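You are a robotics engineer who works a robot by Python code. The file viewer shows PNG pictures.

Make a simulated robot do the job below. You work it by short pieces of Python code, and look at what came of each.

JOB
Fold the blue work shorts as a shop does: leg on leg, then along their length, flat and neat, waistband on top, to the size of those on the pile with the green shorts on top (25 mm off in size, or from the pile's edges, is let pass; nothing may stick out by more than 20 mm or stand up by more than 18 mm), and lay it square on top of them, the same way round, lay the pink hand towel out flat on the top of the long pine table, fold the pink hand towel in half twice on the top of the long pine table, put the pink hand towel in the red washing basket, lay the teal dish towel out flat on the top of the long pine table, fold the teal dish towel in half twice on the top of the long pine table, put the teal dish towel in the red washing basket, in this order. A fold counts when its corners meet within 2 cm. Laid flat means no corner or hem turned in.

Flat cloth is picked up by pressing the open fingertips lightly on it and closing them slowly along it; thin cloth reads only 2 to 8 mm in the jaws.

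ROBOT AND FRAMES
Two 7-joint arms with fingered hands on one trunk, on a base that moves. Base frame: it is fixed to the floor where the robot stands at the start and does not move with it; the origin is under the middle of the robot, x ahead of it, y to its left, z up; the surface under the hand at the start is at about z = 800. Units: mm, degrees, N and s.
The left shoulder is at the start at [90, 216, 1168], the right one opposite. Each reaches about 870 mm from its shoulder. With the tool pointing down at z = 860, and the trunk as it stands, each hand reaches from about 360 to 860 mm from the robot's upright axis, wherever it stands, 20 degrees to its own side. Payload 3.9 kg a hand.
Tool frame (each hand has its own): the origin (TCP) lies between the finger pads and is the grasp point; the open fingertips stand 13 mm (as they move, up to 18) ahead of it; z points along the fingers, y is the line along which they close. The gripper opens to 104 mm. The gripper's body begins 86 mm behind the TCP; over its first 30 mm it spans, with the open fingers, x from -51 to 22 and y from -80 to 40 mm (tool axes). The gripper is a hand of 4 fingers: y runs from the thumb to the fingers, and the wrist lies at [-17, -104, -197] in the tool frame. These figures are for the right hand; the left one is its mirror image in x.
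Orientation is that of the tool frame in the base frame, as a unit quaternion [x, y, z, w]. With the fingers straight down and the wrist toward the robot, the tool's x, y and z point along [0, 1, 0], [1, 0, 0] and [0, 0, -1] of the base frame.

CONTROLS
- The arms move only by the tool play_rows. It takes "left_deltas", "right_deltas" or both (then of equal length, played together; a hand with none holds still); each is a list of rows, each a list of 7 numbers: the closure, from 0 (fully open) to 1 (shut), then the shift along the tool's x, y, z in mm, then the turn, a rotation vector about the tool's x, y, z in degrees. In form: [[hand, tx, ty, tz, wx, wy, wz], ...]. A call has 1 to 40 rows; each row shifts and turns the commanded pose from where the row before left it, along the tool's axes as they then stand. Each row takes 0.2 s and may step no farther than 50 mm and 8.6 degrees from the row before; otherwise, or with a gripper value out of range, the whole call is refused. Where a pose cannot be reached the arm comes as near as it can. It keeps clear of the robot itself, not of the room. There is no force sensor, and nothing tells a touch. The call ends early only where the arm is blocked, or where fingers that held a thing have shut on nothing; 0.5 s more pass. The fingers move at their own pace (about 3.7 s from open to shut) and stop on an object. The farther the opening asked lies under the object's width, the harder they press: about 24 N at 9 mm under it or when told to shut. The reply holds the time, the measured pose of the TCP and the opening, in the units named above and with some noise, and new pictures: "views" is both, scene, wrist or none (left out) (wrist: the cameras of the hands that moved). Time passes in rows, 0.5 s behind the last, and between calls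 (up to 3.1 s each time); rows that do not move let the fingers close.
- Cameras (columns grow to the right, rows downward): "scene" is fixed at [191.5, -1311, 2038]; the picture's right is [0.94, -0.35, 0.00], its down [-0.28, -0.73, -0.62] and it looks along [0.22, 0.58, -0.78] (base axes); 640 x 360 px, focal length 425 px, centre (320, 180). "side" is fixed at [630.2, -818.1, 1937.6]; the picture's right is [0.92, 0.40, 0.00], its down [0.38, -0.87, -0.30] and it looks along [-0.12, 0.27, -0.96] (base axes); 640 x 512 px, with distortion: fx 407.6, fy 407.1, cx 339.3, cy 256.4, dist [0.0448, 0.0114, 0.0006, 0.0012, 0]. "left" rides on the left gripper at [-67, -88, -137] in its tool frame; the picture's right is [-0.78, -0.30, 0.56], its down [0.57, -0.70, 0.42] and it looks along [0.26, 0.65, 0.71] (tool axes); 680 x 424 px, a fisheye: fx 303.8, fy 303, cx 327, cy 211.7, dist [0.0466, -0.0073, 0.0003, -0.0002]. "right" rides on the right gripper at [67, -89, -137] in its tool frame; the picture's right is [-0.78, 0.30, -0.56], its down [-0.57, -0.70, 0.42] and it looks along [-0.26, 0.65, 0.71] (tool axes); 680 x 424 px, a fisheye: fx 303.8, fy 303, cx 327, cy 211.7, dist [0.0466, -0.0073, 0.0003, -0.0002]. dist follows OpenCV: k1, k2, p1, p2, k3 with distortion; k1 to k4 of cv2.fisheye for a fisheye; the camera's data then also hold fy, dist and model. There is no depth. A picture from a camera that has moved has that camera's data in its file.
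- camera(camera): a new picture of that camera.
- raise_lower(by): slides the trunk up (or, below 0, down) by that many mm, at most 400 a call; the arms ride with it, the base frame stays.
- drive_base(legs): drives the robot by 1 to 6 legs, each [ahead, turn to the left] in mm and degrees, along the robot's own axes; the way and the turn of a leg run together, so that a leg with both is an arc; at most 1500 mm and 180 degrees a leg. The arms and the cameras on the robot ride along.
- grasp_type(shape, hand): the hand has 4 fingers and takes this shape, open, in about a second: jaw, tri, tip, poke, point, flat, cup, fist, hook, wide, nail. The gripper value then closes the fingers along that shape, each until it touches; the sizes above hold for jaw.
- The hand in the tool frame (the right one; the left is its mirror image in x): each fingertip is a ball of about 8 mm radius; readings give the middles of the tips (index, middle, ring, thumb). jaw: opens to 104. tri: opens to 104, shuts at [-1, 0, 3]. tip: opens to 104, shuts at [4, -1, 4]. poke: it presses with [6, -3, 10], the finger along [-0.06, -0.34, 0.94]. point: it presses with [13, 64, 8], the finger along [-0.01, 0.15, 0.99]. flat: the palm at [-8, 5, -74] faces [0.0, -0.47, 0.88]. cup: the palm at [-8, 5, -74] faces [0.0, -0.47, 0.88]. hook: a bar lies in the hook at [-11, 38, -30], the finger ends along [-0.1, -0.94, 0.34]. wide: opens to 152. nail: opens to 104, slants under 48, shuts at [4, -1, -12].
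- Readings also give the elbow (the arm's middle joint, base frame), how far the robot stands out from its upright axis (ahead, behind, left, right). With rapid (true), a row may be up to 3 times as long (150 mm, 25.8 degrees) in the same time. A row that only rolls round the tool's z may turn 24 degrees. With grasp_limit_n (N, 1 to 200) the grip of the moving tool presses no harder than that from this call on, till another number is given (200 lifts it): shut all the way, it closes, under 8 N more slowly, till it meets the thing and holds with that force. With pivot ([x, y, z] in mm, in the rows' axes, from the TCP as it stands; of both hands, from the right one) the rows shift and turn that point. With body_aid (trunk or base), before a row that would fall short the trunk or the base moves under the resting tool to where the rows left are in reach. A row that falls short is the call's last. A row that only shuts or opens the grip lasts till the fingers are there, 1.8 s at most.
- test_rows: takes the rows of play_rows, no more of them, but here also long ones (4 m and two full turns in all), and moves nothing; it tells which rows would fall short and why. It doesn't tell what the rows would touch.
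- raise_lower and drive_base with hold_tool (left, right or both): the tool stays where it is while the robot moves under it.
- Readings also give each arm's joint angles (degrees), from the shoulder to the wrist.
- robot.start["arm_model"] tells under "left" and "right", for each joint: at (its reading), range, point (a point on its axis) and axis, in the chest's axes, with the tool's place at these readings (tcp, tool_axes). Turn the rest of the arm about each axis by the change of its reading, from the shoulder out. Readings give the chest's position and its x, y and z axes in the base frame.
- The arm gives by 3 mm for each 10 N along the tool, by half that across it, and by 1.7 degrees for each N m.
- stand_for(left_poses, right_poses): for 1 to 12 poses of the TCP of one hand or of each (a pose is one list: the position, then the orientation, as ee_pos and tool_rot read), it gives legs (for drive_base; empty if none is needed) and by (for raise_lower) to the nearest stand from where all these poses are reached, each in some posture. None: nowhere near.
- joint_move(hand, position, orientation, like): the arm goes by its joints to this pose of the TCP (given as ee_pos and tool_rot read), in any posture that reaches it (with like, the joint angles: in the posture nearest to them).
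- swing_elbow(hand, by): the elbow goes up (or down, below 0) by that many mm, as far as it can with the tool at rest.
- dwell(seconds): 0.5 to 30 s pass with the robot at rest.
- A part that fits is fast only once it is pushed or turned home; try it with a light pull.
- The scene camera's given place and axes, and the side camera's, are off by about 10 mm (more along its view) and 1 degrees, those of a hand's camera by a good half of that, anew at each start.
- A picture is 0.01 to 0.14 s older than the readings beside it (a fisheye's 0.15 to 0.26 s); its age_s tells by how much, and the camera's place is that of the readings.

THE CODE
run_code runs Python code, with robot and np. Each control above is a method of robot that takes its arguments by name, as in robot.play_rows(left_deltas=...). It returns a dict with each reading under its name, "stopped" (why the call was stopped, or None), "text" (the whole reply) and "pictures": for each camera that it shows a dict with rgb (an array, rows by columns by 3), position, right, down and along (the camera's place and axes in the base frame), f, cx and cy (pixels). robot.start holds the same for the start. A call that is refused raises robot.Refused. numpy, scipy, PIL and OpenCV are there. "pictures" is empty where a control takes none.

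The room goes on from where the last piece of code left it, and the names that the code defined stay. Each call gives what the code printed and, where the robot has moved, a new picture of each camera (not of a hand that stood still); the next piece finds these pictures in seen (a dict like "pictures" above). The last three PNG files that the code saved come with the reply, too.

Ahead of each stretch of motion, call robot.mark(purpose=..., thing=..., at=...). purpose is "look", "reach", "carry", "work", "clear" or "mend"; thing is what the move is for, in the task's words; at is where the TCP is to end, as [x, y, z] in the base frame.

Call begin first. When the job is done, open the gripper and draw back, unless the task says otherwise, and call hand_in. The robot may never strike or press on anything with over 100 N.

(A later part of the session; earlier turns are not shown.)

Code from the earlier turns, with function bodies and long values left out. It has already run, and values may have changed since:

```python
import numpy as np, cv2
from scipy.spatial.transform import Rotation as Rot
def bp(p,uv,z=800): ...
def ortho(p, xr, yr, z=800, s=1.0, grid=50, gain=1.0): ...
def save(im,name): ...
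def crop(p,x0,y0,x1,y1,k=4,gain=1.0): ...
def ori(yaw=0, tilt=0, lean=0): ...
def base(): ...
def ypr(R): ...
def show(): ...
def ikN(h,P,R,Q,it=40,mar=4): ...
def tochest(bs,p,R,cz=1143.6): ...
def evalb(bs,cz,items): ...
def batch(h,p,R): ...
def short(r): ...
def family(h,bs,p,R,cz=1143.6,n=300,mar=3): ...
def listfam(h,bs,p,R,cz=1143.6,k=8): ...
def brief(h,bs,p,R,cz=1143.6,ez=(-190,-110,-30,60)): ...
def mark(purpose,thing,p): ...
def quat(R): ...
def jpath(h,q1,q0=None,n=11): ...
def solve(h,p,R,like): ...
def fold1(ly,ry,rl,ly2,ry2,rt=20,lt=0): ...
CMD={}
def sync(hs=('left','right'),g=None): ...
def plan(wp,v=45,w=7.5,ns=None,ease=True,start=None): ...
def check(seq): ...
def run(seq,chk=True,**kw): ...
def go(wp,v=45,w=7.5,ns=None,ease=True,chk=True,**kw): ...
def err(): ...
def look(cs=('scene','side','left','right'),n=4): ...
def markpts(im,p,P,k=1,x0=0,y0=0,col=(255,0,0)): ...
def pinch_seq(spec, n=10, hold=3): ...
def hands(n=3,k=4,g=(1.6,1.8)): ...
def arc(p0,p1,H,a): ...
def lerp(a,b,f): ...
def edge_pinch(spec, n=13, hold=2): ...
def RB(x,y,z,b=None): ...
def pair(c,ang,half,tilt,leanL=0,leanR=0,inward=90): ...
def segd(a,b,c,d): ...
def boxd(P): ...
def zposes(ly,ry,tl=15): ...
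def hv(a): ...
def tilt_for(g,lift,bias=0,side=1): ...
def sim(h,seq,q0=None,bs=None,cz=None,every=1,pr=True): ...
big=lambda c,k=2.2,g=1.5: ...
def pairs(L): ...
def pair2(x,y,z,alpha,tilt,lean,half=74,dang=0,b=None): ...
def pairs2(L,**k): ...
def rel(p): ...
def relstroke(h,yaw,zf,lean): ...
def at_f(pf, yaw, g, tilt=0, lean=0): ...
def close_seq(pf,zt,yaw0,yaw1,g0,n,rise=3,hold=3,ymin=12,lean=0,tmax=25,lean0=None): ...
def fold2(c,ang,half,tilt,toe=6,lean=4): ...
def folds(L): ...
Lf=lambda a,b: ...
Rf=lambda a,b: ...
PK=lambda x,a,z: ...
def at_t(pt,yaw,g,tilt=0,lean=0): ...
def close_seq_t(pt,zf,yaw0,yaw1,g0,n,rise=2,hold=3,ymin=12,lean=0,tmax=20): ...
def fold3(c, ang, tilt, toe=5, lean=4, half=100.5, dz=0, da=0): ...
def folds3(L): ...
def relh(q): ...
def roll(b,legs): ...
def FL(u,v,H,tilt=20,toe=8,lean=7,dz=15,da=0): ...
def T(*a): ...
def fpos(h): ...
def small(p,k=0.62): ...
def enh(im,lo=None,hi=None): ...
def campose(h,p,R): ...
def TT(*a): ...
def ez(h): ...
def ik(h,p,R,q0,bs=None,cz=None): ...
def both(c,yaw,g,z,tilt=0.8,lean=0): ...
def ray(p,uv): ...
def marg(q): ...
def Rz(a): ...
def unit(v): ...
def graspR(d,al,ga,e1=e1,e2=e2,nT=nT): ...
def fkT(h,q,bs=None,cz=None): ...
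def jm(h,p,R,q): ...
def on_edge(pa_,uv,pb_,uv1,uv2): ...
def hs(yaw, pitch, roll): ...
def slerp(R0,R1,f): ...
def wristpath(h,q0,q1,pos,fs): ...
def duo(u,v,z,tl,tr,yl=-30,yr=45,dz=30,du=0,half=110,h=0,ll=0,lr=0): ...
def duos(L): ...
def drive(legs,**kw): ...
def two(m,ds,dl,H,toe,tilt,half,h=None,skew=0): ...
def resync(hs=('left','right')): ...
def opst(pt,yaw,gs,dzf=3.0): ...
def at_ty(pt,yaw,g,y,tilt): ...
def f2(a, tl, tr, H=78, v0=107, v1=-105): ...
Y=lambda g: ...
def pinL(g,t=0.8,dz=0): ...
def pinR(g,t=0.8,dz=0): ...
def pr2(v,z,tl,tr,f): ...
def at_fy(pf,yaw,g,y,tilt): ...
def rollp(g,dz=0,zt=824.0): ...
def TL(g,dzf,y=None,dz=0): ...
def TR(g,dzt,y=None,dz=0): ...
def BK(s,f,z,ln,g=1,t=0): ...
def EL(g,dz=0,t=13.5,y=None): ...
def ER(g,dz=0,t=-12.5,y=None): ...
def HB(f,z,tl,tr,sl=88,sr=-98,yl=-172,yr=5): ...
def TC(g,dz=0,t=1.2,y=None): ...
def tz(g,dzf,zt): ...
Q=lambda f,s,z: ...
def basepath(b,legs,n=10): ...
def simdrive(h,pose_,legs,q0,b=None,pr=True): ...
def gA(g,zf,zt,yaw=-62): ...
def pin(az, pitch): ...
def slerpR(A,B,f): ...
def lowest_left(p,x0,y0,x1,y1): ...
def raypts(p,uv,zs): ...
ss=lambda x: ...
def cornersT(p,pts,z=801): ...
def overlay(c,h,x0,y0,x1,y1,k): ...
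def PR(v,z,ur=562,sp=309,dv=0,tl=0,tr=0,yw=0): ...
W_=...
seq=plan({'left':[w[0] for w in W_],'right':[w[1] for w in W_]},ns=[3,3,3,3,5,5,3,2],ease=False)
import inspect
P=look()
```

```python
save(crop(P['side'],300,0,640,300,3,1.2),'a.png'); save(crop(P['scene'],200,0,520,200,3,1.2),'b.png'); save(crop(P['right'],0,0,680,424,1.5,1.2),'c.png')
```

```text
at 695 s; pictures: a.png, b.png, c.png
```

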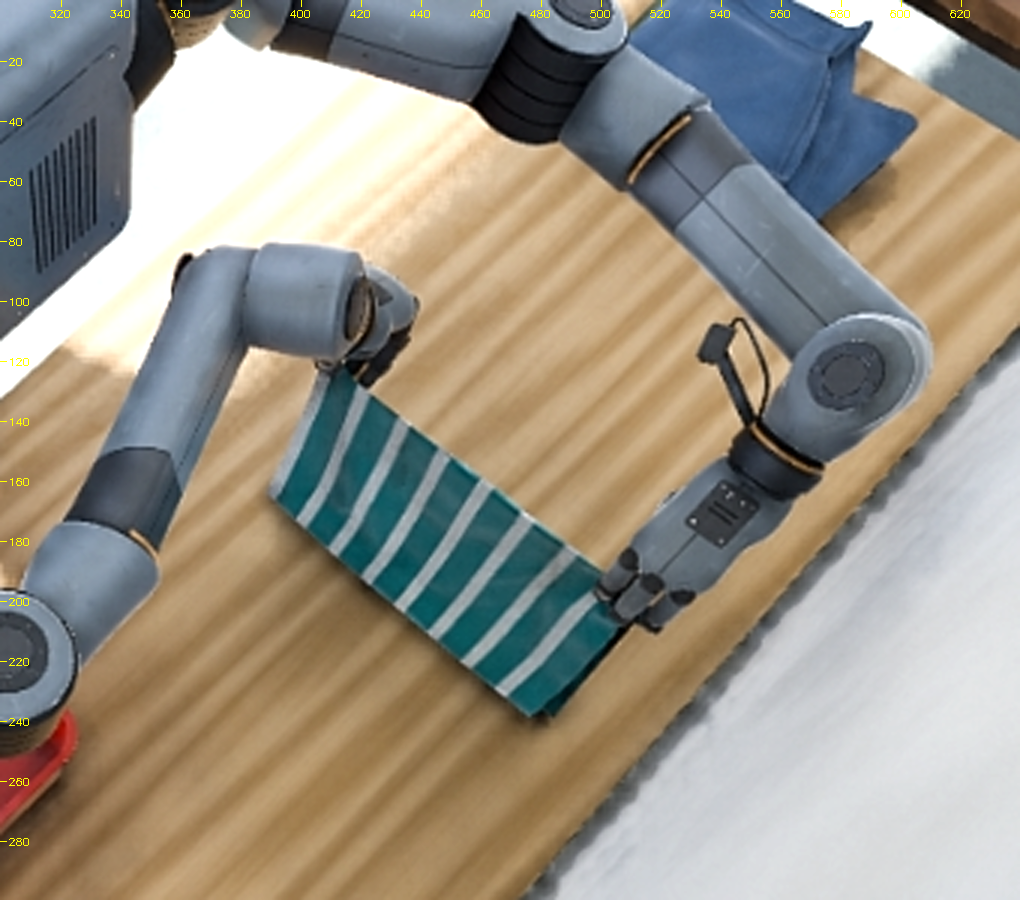

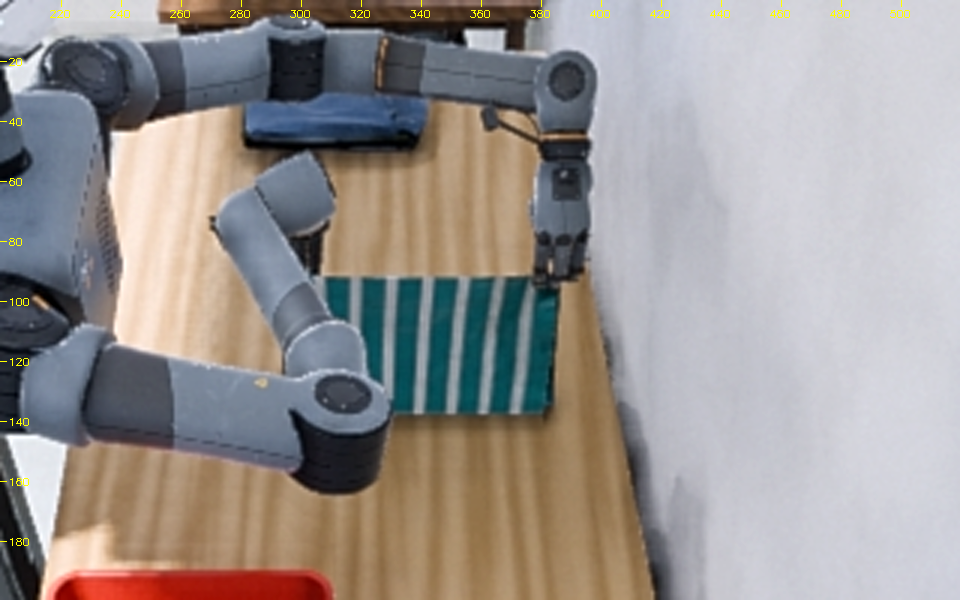

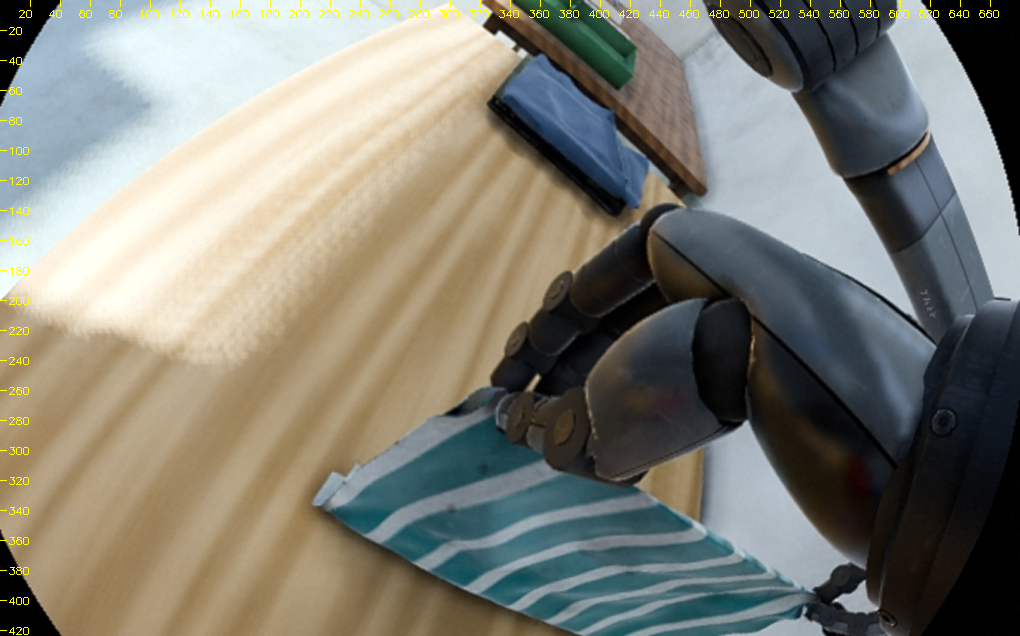

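```python
mark('work','teal dish towel',(558,-124,821))
r=run(seq); show(); err()
P=look()
save(ortho(P['side'],(480,980),(-220,260),803,2.0,50,1.2),'a.png'); save(crop(P['left'],0,0,680,424,1.5,1.2),'b.png'); save(crop(P['right'],0,0,680,424,1.5,1.2),'c.png')
```

```text
t 701.4 stopped None base [ 246.1 -129.7   -0.3] chest z 1230.0
left [ 870.5 -124.   819.2] ypr [-90.   -0.1  -0. ] gap 2.3 q [59.0, 21.0, -62.0, 34.0, -72.0, 61.0, 96.0] elb [ 590.  126. 1105.]
   tips [[-8.1, 11.5, 4.2], [11.2, 8.1, 3.4], [30.2, 3.8, 0.2], [0.6, -2.8, 1.5]]
right [ 557.9 -123.8  823.7] ypr [89.7 -0.   0.2] gap 5.2 q [56.0, 58.0, -100.0, 133.0, 40.0, -32.0, 12.0] elb [ 527. -548. 1158.]
   tips [[8.0, 10.1, 2.6], [-10.8, 9.4, 3.6], [-30.5, 6.1, 1.9], [0.4, -2.1, 0.5]]
left cmd [ 870. -124.  820.] g 1.00 err [ 0.5 -0.  -0.8] rot [ 0.1 -0.  -0. ] gap 2.3 
    tipsT [[862.4, -135.5, 815.0], [881.7, -132.1, 815.8], [900.7, -127.8, 819.0], [871.1, -121.2, 817.7]] 
    tool [[-8.1, 11.5, 4.2], [11.2, 8.1, 3.4], [30.2, 3.8, 0.2], [0.6, -2.8, 1.5]]
right cmd [ 558.  -124.   821.5] g 1.00 err [-0.1  0.2  2.2] rot [0.  0.2 0.3] gap 5.2 
    tipsT [[550.0, -113.6, 821.1], [568.8, -114.4, 820.1], [588.4, -117.8, 821.7], [557.5, -125.9, 823.2]] 
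    tool [[8.0, 10.1, 2.6], [-10.8, 9.4, 3.6], [-30.5, 6.1, 1.9], [0.4, -2.1, 0.5]]
at 701 s; pictures: scene, right, left, side, a.png, b.png, c.png
```

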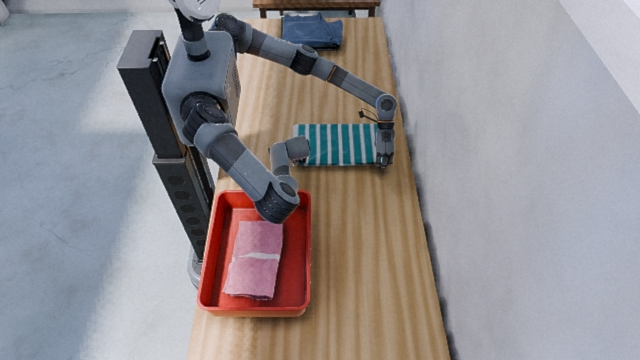

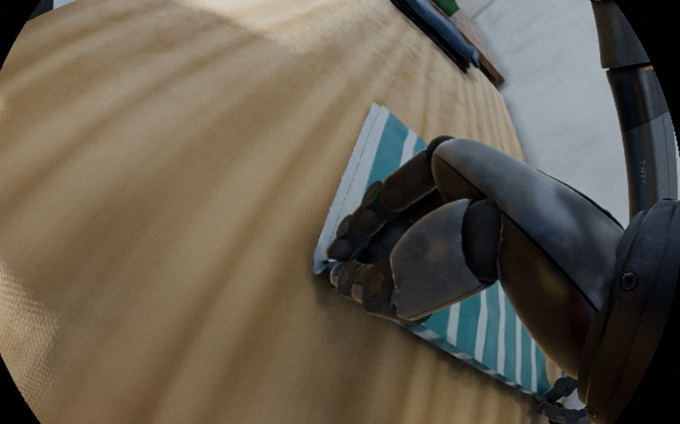

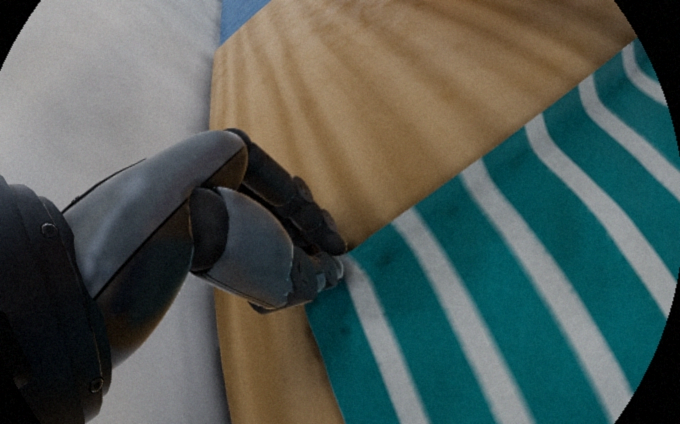

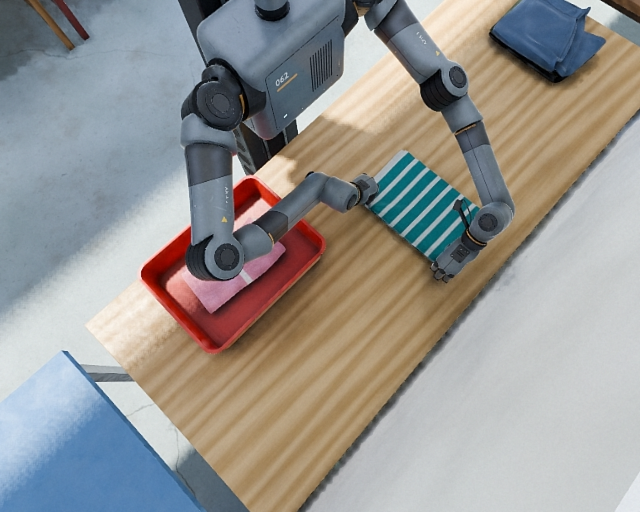

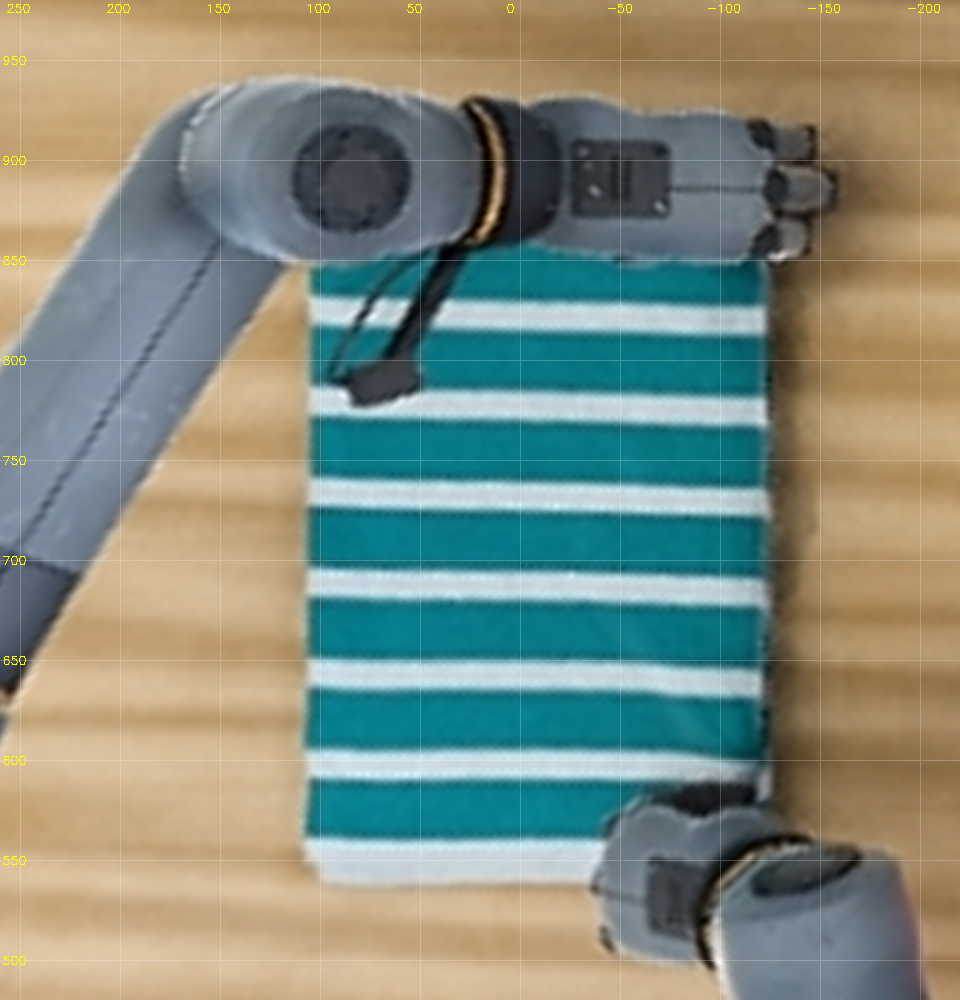

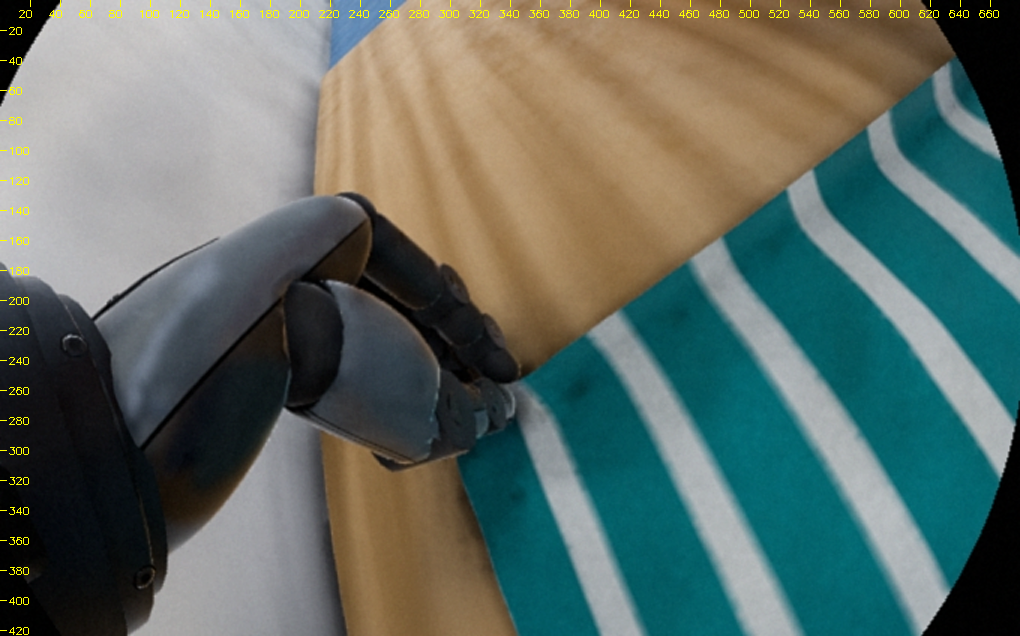

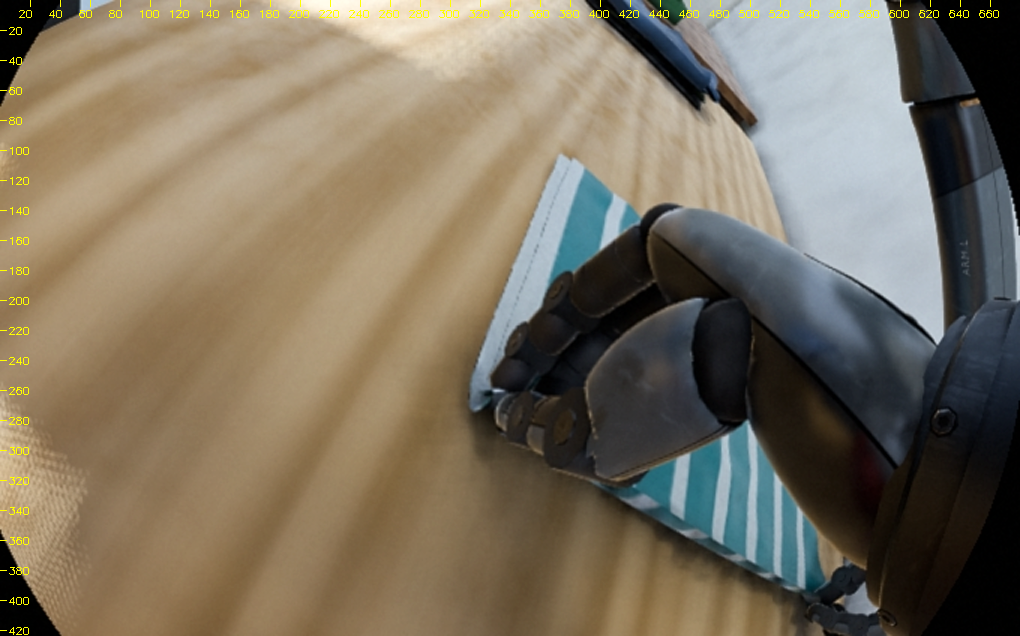

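```python
save(crop(P['right'],340,85,420,165,10,1.2),'a.png'); save(ortho(P['right'],(500,700),(-60,160),803,4.0,20,1.2),'b.png'); save(ortho(P['scene'],(480,980),(-220,260),803,2.0,50,1.2),'c.png')
```

```text
at 701 s; pictures: a.png, b.png, c.png
```

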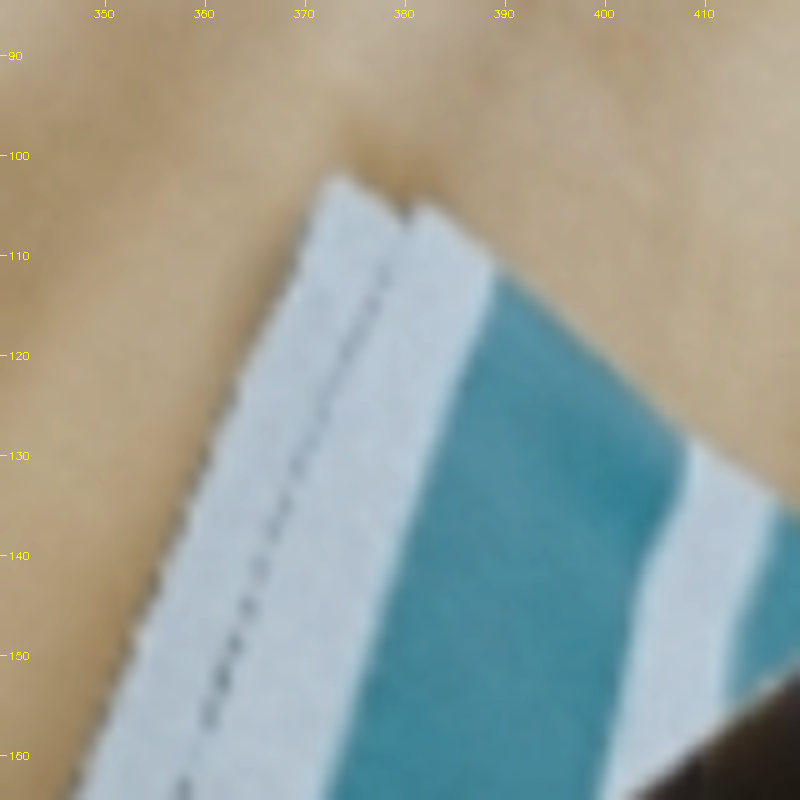

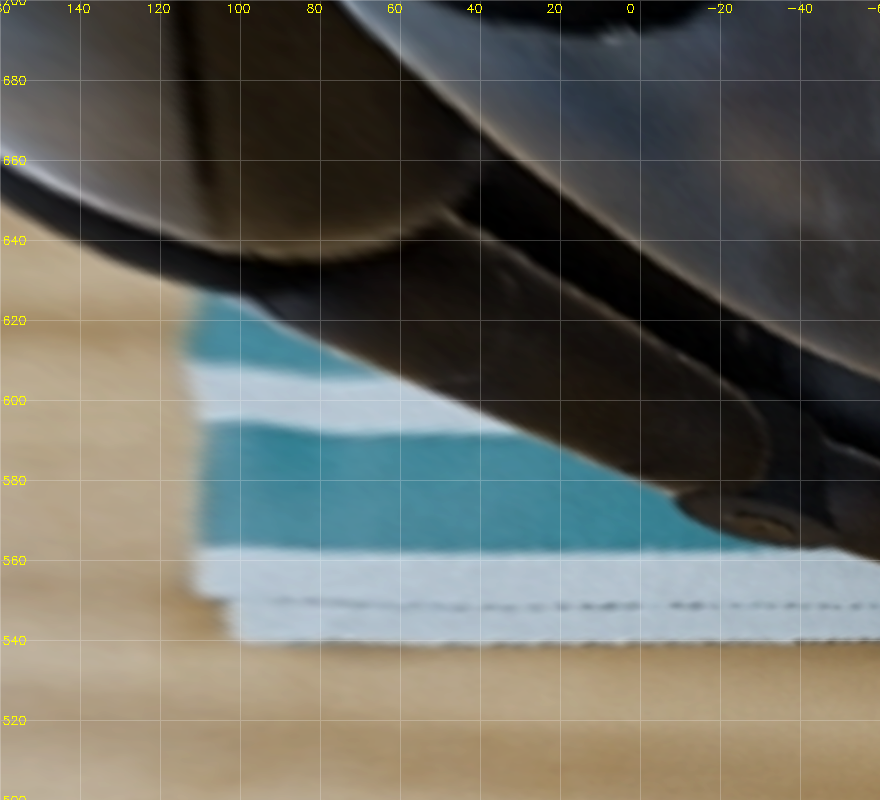

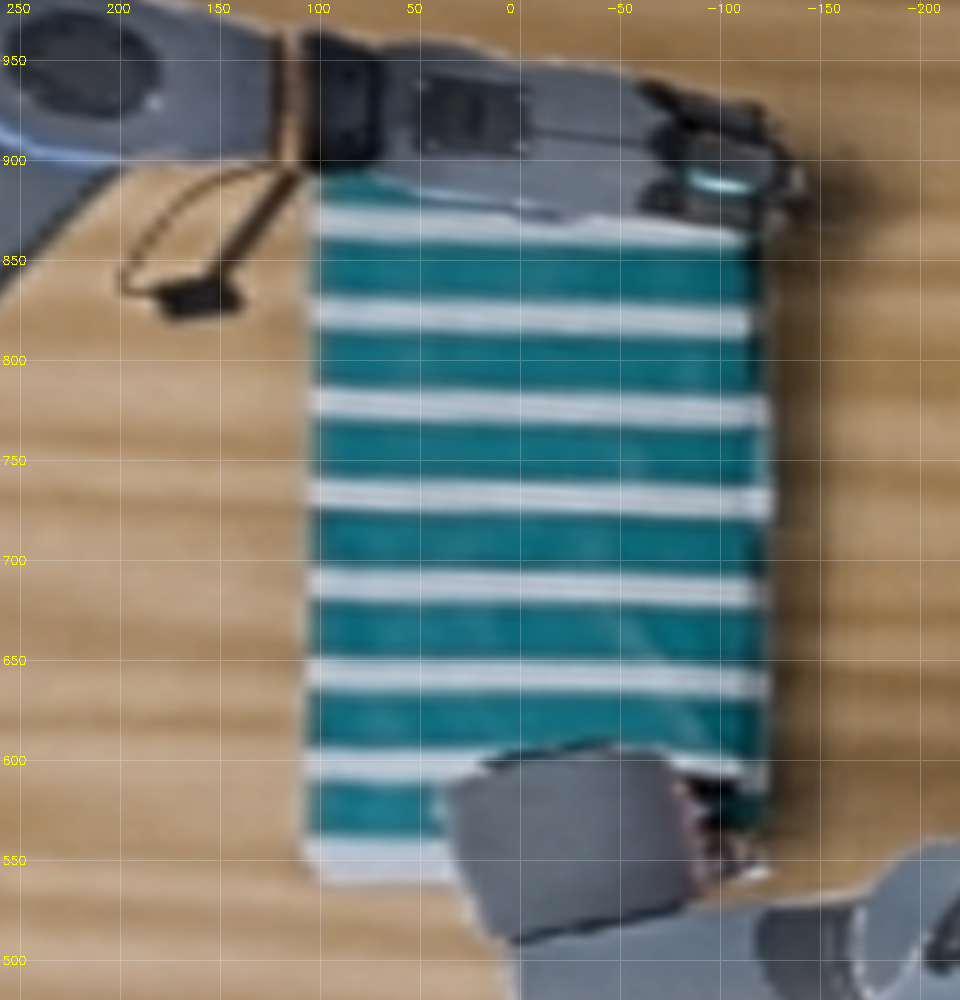

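```python
L0=CMD['left']; R0_=CMD['right']
def Pp(u,v,z,yaw,g,tilt=0): return (np.array([u,v,z],float),ori(yaw,tilt,0),g)
wpL=[Pp(870,-124,820,-90,0.72),Pp(870,-124,845,-90,0.62),Pp(862,-105,895,-85,0.6),Pp(800,10,935,-48,0.6),Pp(735,90,920,-10,0.6),Pp(721,94,885,0,0.6,0.8)]
wpR=[Pp(558,-124,821.5,90,0.72),Pp(558,-124,846,90,0.62),Pp(562,-130,895,85,0.6),Pp(610,-160,935,48,0.6),Pp(695,-130,920,10,0.6),Pp(721,-112,885,0,0.6,0.8)]
seq=plan({'left':wpL,'right':wpR},ns=[1,2,3,6,6,4],ease=False)
print(len(seq['left'])); print(check(seq))
o=sim('left',seq['left'],every=2); o=sim('right',seq['right'],every=2)
print([np.round(p).tolist() for p,R,g in seq['left'][:4]],[g for p,R,g in seq['left'][:4]])
```

```text
22
None
0 [ 870. -124.  820.] e 0.0 [58, 22, -62, 35, -72, 61, 96] el [ 590.  126. 1105.] wr [ 887.  -20. 1017.] box 512.0
2 [ 870. -124.  845.] e 0.0 [59, 25, -62, 40, -73, 62, 100] el [ 592.  139. 1114.] wr [ 887.  -20. 1042.] box 510.0
4 [ 866. -114.  881.] e 0.0 [60, 31, -61, 51, -74, 61, 109] el [ 590.  172. 1126.] wr [ 877.   -9. 1077.] box 500.0
6 [856. -92. 905.] e 0.0 [58, 40, -61, 63, -77, 57, 121] el [ 577.  214. 1137.] wr [ 852.   13. 1101.] box 476.0
8 [836. -53. 922.] e 0.0 [55, 52, -60, 79, -81, 51, 139] el [ 548.  268. 1154.] wr [ 810.   50. 1119.] box 437.0
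10 [811.  -8. 933.] e 0.0 [51, 65, -60, 92, -87, 45, 156] el [ 512.  313. 1179.] wr [ 764.   86. 1130.] box 398.0
12 [789.  27. 934.] e 0.0 [25, 55, -24, 101, -112, 62, 168] el [ 450.  313. 1088.] wr [ 722.  109. 1131.] box 363.0
14 [763.  60. 931.] e 0.0 [8, 34, 0, 111, -134, 79, 168] el [388. 254. 998.] wr [ 680.  126. 1127.] box 331.0
16 [742.  85. 924.] e 0.0 [0, 19, 9, 120, -149, 85, 168] el [348. 192. 959.] wr [ 646.  131. 1120.] box 302.0
18 [730.  92. 914.] e 1.3 [-4, 9, 12, 125, -160, 86, 168] el [325. 144. 944.] wr [ 628.  124. 1110.] box 282.0
20 [723.  94. 896.] e 11.7 [-8, 7, 13, 125, -160, 81, 168] el [301. 133. 943.] wr [ 615.  130. 1089.] box 274.0
21 [721.  94. 885.] e 17.1 [-10, 5, 13, 125, -160, 78, 168] el [291. 127. 943.] wr [ 610.  133. 1076.] box 271.0
0 [ 558. -124.  822.] e 0.0 [56, 57, -100, 132, 40, -32, 12] el [ 528. -548. 1156.] wr [ 575. -228. 1018.] box 203.0
2 [ 558. -124.  846.] e 0.0 [59, 59, -99, 136, 42, -33, 12] el [ 530. -552. 1172.] wr [ 575. -228. 1043.] box 200.0
4 [ 560. -127.  881.] e 0.0 [75, 62, -111, 140, 36, -27, 28] el [ 548. -546. 1233.] wr [ 571. -233. 1077.] box 195.0
6 [ 566. -134.  905.] e 0.0 [95, 61, -130, 140, 11, -20, 67] el [ 561. -521. 1308.] wr [ 562. -240. 1101.] box 186.0
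8 [ 580. -147.  922.] e 0.0 [108, 59, -140, 140, -7, -21, 99] el [ 557. -503. 1356.] wr [ 554. -250. 1119.] box 178.0
10 [ 600. -158.  933.] e 6.7 [112, 59, -143, 140, -7, -25, 110] el [ 552. -499. 1372.] wr [ 559. -253. 1126.] box 184.0
12 [ 622. -158.  934.] e 6.1 [115, 55, -143, 140, 0, -33, 119] el [ 560. -478. 1382.] wr [ 562. -240. 1128.] box 186.0
14 [ 654. -149.  931.] e 0.0 [117, 48, -140, 138, 11, -41, 127] el [ 573. -445. 1388.] wr [ 570. -214. 1127.] box 195.0
16 [ 684. -136.  924.] e 0.0 [116, 41, -136, 134, 24, -48, 133] el [ 587. -411. 1384.] wr [ 589. -181. 1120.] box 213.0
18 [ 703. -125.  914.] e 0.0 [115, 36, -133, 129, 32, -52, 137] el [ 596. -387. 1374.] wr [ 601. -156. 1111.] box 225.0
20 [ 717. -116.  896.] e 0.0 [112, 32, -131, 124, 36, -54, 140] el [ 606. -368. 1356.] wr [ 611. -138. 1091.] box 235.0
21 [ 721. -112.  885.] e 0.0 [110, 29, -131, 122, 38, -56, 141] el [ 611. -359. 1345.] wr [ 614. -129. 1080.] box 238.0
[[870.0, -124.0, 820.0], [870.0, -124.0, 829.0], [870.0, -124.0, 845.0], [869.0, -121.0, 862.0]] [np.float64(0.72), np.float64(0.6699999999999999), np.float64(0.62), np.float64(0.6133333333333333)]
at 701 s; pictures: scene, side
```

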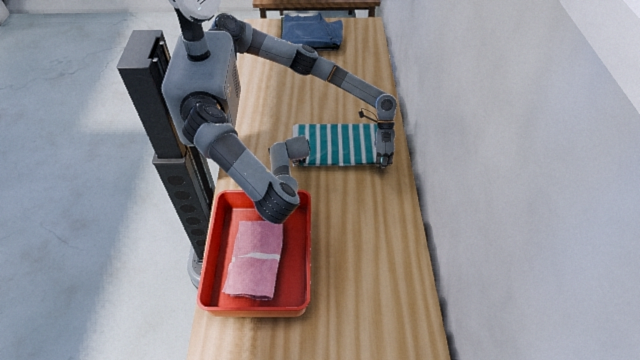

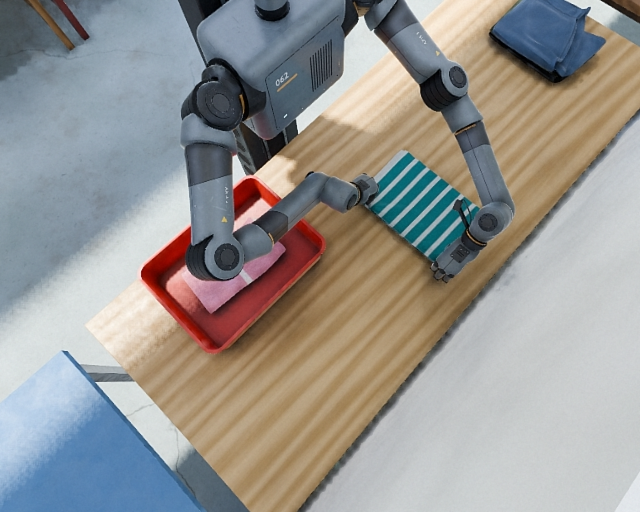

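```python
for j in robot.start['arm_model']['left']['joints'] if isinstance(robot.start['arm_model']['left'],dict) and 'joints' in robot.start['arm_model']['left'] else [robot.start['arm_model']['left']]: print(j)
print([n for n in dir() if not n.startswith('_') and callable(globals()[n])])
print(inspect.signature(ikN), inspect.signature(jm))
```

```text
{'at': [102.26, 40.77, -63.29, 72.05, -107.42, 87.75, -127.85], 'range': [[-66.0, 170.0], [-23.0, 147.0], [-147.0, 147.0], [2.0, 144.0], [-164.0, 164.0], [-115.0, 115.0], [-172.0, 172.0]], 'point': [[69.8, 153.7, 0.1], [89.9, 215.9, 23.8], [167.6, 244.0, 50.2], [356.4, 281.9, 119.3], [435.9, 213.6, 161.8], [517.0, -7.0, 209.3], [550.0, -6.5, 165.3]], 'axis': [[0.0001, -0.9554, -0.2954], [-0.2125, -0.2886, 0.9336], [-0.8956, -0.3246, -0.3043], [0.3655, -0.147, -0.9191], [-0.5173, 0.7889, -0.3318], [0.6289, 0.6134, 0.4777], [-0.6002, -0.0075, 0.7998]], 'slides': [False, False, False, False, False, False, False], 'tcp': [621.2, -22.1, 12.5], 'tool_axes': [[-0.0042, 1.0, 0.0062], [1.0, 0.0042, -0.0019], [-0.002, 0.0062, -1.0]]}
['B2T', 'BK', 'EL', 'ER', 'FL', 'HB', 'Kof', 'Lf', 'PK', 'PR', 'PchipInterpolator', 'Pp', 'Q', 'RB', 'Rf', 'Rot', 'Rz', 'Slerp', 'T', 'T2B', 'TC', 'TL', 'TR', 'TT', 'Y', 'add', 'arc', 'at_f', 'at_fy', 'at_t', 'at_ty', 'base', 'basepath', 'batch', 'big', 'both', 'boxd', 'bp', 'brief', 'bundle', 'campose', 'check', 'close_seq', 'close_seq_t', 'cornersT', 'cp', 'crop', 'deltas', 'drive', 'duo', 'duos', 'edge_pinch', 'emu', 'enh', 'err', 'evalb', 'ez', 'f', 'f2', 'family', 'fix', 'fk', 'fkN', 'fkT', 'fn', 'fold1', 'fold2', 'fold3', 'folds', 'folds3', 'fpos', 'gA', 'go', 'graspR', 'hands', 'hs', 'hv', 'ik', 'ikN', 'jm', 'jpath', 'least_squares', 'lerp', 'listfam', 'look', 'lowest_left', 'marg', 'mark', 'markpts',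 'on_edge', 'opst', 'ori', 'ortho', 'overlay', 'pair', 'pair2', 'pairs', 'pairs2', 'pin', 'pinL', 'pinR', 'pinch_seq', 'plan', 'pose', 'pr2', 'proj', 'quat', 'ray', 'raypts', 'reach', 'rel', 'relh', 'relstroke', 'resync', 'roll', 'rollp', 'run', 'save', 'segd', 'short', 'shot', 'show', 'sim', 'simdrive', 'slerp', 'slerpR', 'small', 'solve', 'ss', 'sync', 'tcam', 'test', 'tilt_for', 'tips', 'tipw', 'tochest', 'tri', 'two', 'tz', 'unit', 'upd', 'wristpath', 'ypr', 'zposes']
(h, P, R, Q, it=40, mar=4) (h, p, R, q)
at 701 s; pictures: none, as the robot has not moved
```

```python
lo=np.array([-66,-23,-147,2,-164,-115,-172.]); hi=np.array([170,147,147,144,164,115,172.])
def sols(h,p,R,bs=None,cz=1229,N=300):
    bs=base() if bs is None else bs
    rg=np.array(robot.start['arm_model'][h]['range']); Q0=np.random.uniform(rg[:,0],rg[:,1],(N,7))
    Pc,Rc=tochest(bs,p,R,cz); Q_,e,pts=ikN(h,np.repeat(Pc[None],N,0),np.repeat(Rc[None],N,0),Q0,it=60)
    Rb=Rot.from_euler('z',bs[2],degrees=True).as_matrix(); o=np.array([bs[0],bs[1],cz])
    out=[(Q_[i],Rb@pts[i,3]+o) for i in range(N) if e[i]<0.5]
    out.sort(key=lambda a:(a[0][5]>0,a[1][2])); return out
S=sols('left',*wpL[-1][:2])
last=None
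for q,el in S:
    if last is None or np.abs(q-last).max()>12: print(q.round().astype(int).tolist(),el.round()); last=q
```

```text
[-10, 1, -11, 128, -5, -81, 7] [297.  94. 939.]
[-9, -14, -5, 126, -12, -81, -6] [306.  22. 948.]
[-9, 17, -16, 129, 2, -79, 21] [297. 173. 950.]
[-8, -16, -4, 126, -13, -80, -8] [308.  11. 951.]
[-9, 18, -16, 129, 2, -79, 22] [297. 174. 951.]
[-8, -16, -4, 126, -13, -80, -8] [308.  10. 951.]
[-9, 18, -16, 129, 2, -79, 22] [297. 174. 951.]
[-8, -17, -4, 126, -13, -80, -8] [309.   9. 951.]
[-8, 31, -20, 130, 7, -77, 33] [305. 233. 975.]
[-5, 43, -25, 131, 11, -74, 44] [ 319.  283. 1009.]
[0, 58, -32, 132, 15, -68, 57] [ 343.  330. 1063.]
[8, 71, -43, 133, 17, -63, 70] [ 371.  358. 1121.]
[25, 82, -61, 134, 17, -57, 82] [ 402.  369. 1182.]
[57, 88, -97, 134, 13, -50, 97] [ 438.  362. 1247.]
[77, 87, -119, 133, 10, -47, 106] [ 458.  350. 1280.]
[88, 84, -132, 133, 8, -45, 112] [ 472.  340. 1301.]
[-8, 27, 2, 124, -158, 77, -168] [307. 228. 972.]
[-5, 43, -4, 124, -151, 73, -155] [ 325.  287. 1013.]
[1, 57, -12, 123, -146, 68, -143] [ 350.  333. 1068.]
[10, 71, -25, 123, -141, 62, -130] [ 381.  359. 1130.]
[21, 78, -37, 123, -140, 58, -122] [ 402.  367. 1172.]
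[32, 83, -50, 124, -139, 54, -116] [ 419.  367. 1203.]
[44, 85, -63, 124, -139, 52, -111] [ 433.  363. 1229.]
[56, 87, -76, 124, -139, 50, -106] [ 446.  358. 1251.]
[67, 86, -89, 124, -140, 48, -102] [ 458.  352. 1270.]
[87, 83, -111, 124, -141, 44, -93] [ 480.  334. 1306.]
[102, 77, -127, 124, -144, 41, -82] [ 502.  309. 1339.]
[113, 69, -140, 124, -147, 38, -69] [ 526.  271. 1372.]
at 701 s; pictures: none, as the robot has not moved
```

```python
pL=Pp(890,94,930,0,0.6); pR=Pp(890,-112,930,0,0.6)
S=sols('left',*pL[:2]); last=None
for q,el in S:
    if q[5]<0 and (last is None or np.abs(q-last).max()>12): print(q.round().astype(int).tolist(),el.round()); last=q
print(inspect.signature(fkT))
q0=sim('left',[Pp(870,-124,820,-90,0.7),Pp(870,-124,850,-90,0.7),Pp(868,-118,885,-90,0.7)],pr=False)[-1][0]; print(q0.round())
print(fkT('left',q0)[0])
```

```text
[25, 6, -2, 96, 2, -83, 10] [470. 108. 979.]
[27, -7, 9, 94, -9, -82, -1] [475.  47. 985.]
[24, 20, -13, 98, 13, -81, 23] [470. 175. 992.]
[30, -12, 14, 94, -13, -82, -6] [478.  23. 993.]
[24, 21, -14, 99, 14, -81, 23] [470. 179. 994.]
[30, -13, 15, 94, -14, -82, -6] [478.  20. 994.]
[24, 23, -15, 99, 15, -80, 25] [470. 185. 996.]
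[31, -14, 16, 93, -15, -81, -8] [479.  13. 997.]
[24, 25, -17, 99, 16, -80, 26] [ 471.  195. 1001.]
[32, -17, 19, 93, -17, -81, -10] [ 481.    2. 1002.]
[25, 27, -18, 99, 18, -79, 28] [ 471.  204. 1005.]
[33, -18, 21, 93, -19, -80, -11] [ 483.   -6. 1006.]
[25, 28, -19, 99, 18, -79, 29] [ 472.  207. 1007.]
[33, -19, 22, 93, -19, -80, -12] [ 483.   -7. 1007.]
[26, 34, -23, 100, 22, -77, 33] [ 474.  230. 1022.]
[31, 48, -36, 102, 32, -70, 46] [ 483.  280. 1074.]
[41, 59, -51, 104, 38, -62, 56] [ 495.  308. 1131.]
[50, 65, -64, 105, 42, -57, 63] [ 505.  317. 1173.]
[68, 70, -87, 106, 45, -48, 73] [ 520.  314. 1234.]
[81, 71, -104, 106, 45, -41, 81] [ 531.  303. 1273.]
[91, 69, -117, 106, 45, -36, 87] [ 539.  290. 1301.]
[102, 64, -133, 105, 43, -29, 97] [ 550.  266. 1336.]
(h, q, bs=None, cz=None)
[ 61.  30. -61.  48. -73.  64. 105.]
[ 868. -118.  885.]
at 701 s; pictures: none, as the robot has not moved
```

```python
q1=np.array([41,59,-51,104,38,-62,56.]); n=18
fs=np.arange(1,n+1)/n
pos=[np.array([868,-118,885.])+(np.array([890,94,930.])-[868,-118,885.])*f+np.array([-25,0,40.])*np.sin(np.pi*f) for f in fs]
wp_=wristpath('left',q0,q1,pos,fs)
for p,R,q in wp_: print(p.round(),np.round(ypr(R)),q.round().astype(int).tolist(), 'wrist',(p+R@[17,-104,-197]).round())
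```

```text
[ 865. -106.  894.] [-88.   6.   4.] [57, 37, -62, 57, -67, 57, 102] wrist [ 866.   17. 1080.]
[862. -94. 904.] [-85.  11.   7.] [54, 43, -62, 65, -61, 50, 99] wrist [ 847.   46. 1077.]
[859. -83. 912.] [-81.  17.   8.] [50, 48, -62, 72, -55, 43, 97] wrist [ 827.   70. 1072.]
[857. -71. 921.] [-75.  21.   9.] [47, 53, -63, 78, -49, 36, 94] wrist [ 808.   90. 1068.]
[855. -59. 928.] [-69.  25.   9.] [44, 57, -63, 83, -42, 29, 91] wrist [ 789.  106. 1064.]
[854. -47. 935.] [-63.  28.   8.] [41, 60, -62, 89, -36, 22, 89] wrist [ 770.  117. 1061.]
[853. -36. 940.] [-57.  30.   7.] [39, 63, -62, 93, -30, 15, 86] wrist [ 753.  125. 1060.]
[853. -24. 944.] [-51.  31.   5.] [36, 66, -62, 98, -24, 8, 83] wrist [ 739.  129. 1060.]
[854. -12. 948.] [-45.  31.   4.] [35, 67, -61, 102, -18, 1, 80] wrist [ 726.  131. 1062.]
[856.  -0. 949.] [-40.  31.   2.] [33, 69, -61, 106, -11, -6, 78] wrist [ 717.  130. 1066.]
[858.  12. 950.] [-34.  29.   1.] [33, 70, -60, 109, -5, -13, 75] wrist [ 712.  128. 1072.]
[861.  23. 950.] [-29.  27.  -0.] [32, 70, -59, 111, 1, -20, 72] wrist [ 710.  125. 1079.]
[865.  35. 948.] [-23.  24.  -1.] [33, 70, -58, 113, 7, -27, 70] wrist [ 712.  121. 1086.]
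[869.  47. 946.] [-18.  20.  -1.] [33, 69, -57, 113, 13, -34, 67] wrist [ 718.  118. 1094.]
[874.  59. 942.] [-14.  16.  -1.] [34, 67, -56, 113, 19, -41, 64] wrist [ 728.  114. 1102.]
[879.  70. 939.] [-9. 12. -1.] [36, 65, -54, 111, 26, -48, 61] wrist [ 743.  111. 1111.]
[884.  82. 934.] [-5.  6. -0.] [38, 63, -53, 108, 32, -55, 59] wrist [ 761.  110. 1119.]
[890.  94. 930.] [-0.  0.  0.] [40, 60, -51, 104, 38, -62, 56] wrist [ 785.  111. 1127.]
at 701 s; pictures: none, as the robot has not moved
```

```python
sL=[Pp(870,-124,820,-90,0.74),Pp(870,-124,828,-90,0.68),Pp(870,-124,848,-90,0.62),Pp(868,-118,880,-90,0.6)]+[(p,R,0.6) for p,R,q in wp_]
sR=[Pp(558,-124,821.5,90,0.74),Pp(558,-124,829,90,0.68),Pp(558,-124,849,90,0.62),Pp(562,-126,880,90,0.6)]
for f in fs:
    e=f
    p=np.array([562,-126,880.])+(np.array([890,-112,930.])-[562,-126,880.])*e+np.array([0,-50,25.])*np.sin(np.pi*f)
    sR.append((p,ori(90*(1-f),0,0),0.6))
seq={'left':sL,'right':sR}
from scipy.spatial.transform import Rotation as Rot
for h in seq:
    s=[CMD[h]]+seq[h]; print(h,max(np.linalg.norm(s[i+1][0]-s[i][0]) for i in range(len(s)-1)),max(np.degrees(Rot.from_matrix(s[i][1].T@s[i+1][1]).magnitude()) for i in range(len(s)-1)))
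print([int(np.linalg.norm((a[0]+a[1]@[-67,-88,-137])-(b[0]+b[1]@[67,-89,-137]))) for a,b in zip(sL,sR)])
print([int(np.linalg.norm(a[0]-b[0])) for a,b in zip(sL,sR)])
o=sim('left',sL,every=3); o=sim('right',sR,every=3)
```

```text
left 32.61901286060018 7.355527173199739
right 31.32091952673165 5.000000000000014
[358, 358, 358, 357, 350, 343, 335, 325, 313, 299, 283, 266, 247, 227, 206, 185, 164, 143, 123, 104, 87, 72]
[312, 312, 312, 306, 286, 267, 251, 237, 226, 217, 210, 206, 203, 201, 200, 200, 200, 201, 201, 202, 204, 206]
0 [ 870. -124.  820.] e 0.0 [58, 22, -62, 35, -72, 61, 96] el [ 590.  126. 1105.] wr [ 887.  -20. 1017.] box 512.0
3 [ 868. -118.  880.] e 0.0 [61, 29, -61, 47, -73, 64, 104] el [ 594.  159. 1127.] wr [ 885.  -14. 1077.] box 508.0
6 [859. -83. 912.] e 0.0 [44, 43, -50, 70, -68, 49, 101] el [ 534.  246. 1095.] wr [ 827.   70. 1072.] box 457.0
9 [854. -47. 935.] e 0.0 [30, 50, -41, 84, -64, 34, 104] el [ 473.  288. 1075.] wr [ 770.  117. 1060.] box 412.0
12 [854. -12. 948.] e 0.0 [25, 60, -42, 94, -70, 15, 124] el [ 444.  322. 1099.] wr [ 726.  131. 1062.] box 375.0
15 [861.  23. 950.] e 0.0 [73, 77, -105, 103, -48, -17, 142] el [ 500.  329. 1258.] wr [ 709.  125. 1078.] box 357.0
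18 [874.  59. 942.] e 0.0 [94, 72, -129, 108, -9, -25, 126] el [ 524.  301. 1312.] wr [ 728.  114. 1102.] box 371.0
21 [890.  94. 930.] e 0.0 [109, 60, -143, 104, 38, -23, 108] el [ 558.  244. 1358.] wr [ 785.  111. 1126.] box 424.0
0 [ 558. -124.  822.] e 0.0 [56, 57, -100, 132, 40, -32, 12] el [ 528. -548. 1156.] wr [ 575. -228. 1018.] box 203.0
3 [ 562. -126.  880.] e 0.0 [65, 62, -99, 140, 48, -33, 12] el [ 534. -556. 1201.] wr [ 579. -230. 1077.] box 203.0
6 [ 617. -149.  901.] e 0.0 [63, 68, -93, 139, 46, -35, 24] el [ 516. -574. 1212.] wr [ 606. -254. 1097.] box 230.0
9 [ 671. -165.  918.] e 0.0 [62, 69, -88, 136, 44, -39, 37] el [ 511. -578. 1213.] wr [ 634. -264. 1115.] box 258.0
12 [ 726. -169.  930.] e 0.0 [62, 65, -84, 130, 41, -45, 50] el [ 523. -567. 1205.] wr [ 664. -255. 1127.] box 289.0
15 [ 781. -160.  935.] e 0.0 [63, 57, -81, 121, 38, -54, 62] el [ 548. -538. 1190.] wr [ 699. -227. 1131.] box 323.0
18 [ 835. -139.  934.] e 0.0 [66, 46, -80, 108, 37, -63, 73] el [ 578. -491. 1175.] wr [ 739. -183. 1131.] box 363.0
21 [ 890. -112.  930.] e 0.0 [69, 33, -79, 90, 38, -70, 82] el [ 603. -426. 1165.] wr [ 785. -129. 1126.] box 409.0
at 701 s; pictures: none, as the robot has not moved
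```

```python
print(check(seq))
mark('clear','teal dish towel',(890,-112,930))
r=run(seq); show()
```

```text
None
t 708.7 stopped None base [ 246.1 -129.8   -0.3] chest z 1230.4
left [891.1  93.9 929.3] ypr [-0.3  0.2  0.3] gap 40.9 q [63.0, 69.0, -81.0, 105.0, 44.0, -50.0, 71.0] elb [ 519.  317. 1218.]
   tips [[-8.6, 29.3, 3.7], [10.7, 29.1, 4.4], [31.7, 27.6, 1.1], [0.1, -29.6, 3.0]]
right [ 891.3 -112.3  930.1] ypr [-0.1 -0.4  0.3] gap 40.3 q [69.0, 33.0, -79.0, 90.0, 38.0, -69.0, 82.0] elb [ 604. -426. 1166.]
   tips [[9.3, 27.9, 4.2], [-10.9, 27.9, 3.6], [-31.9, 28.8, 0.7], [-0.1, -28.8, 2.9]]
at 709 s; pictures: scene, right, left, side
```

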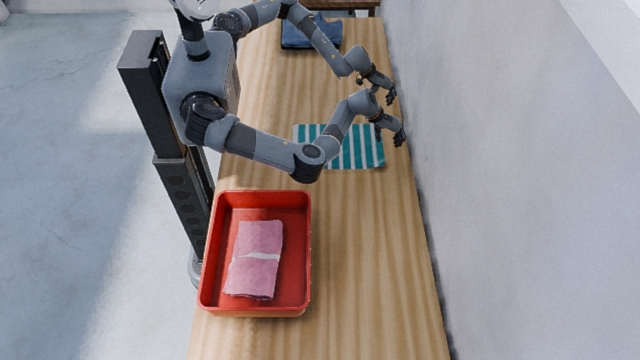

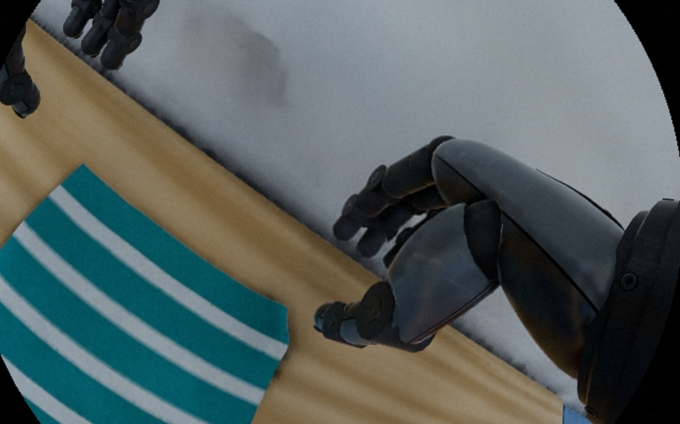

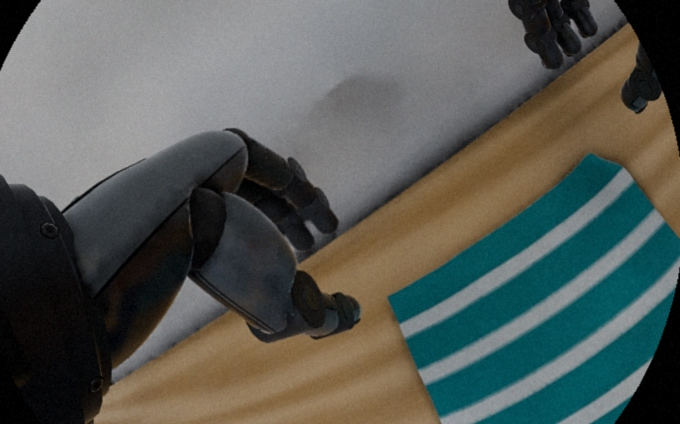

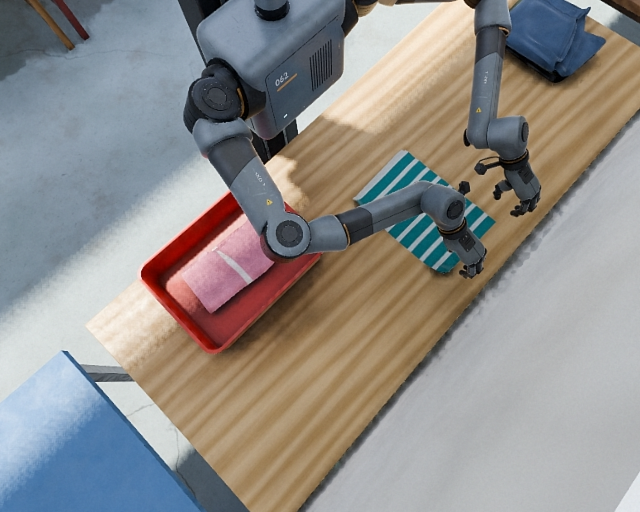

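```python
P=look(); PA=P
save(ortho(P['left'],(740,940),(-170,150),803,3.0,20,1.5),'a.png'); save(ortho(P['right'],(740,940),(-170,150),803,3.0,20,1.5),'b.png'); save(crop(P['left'],370,270,470,370,8,1.6),'c.png')
```

```text
at 709 s; pictures: a.png, b.png, c.png
```

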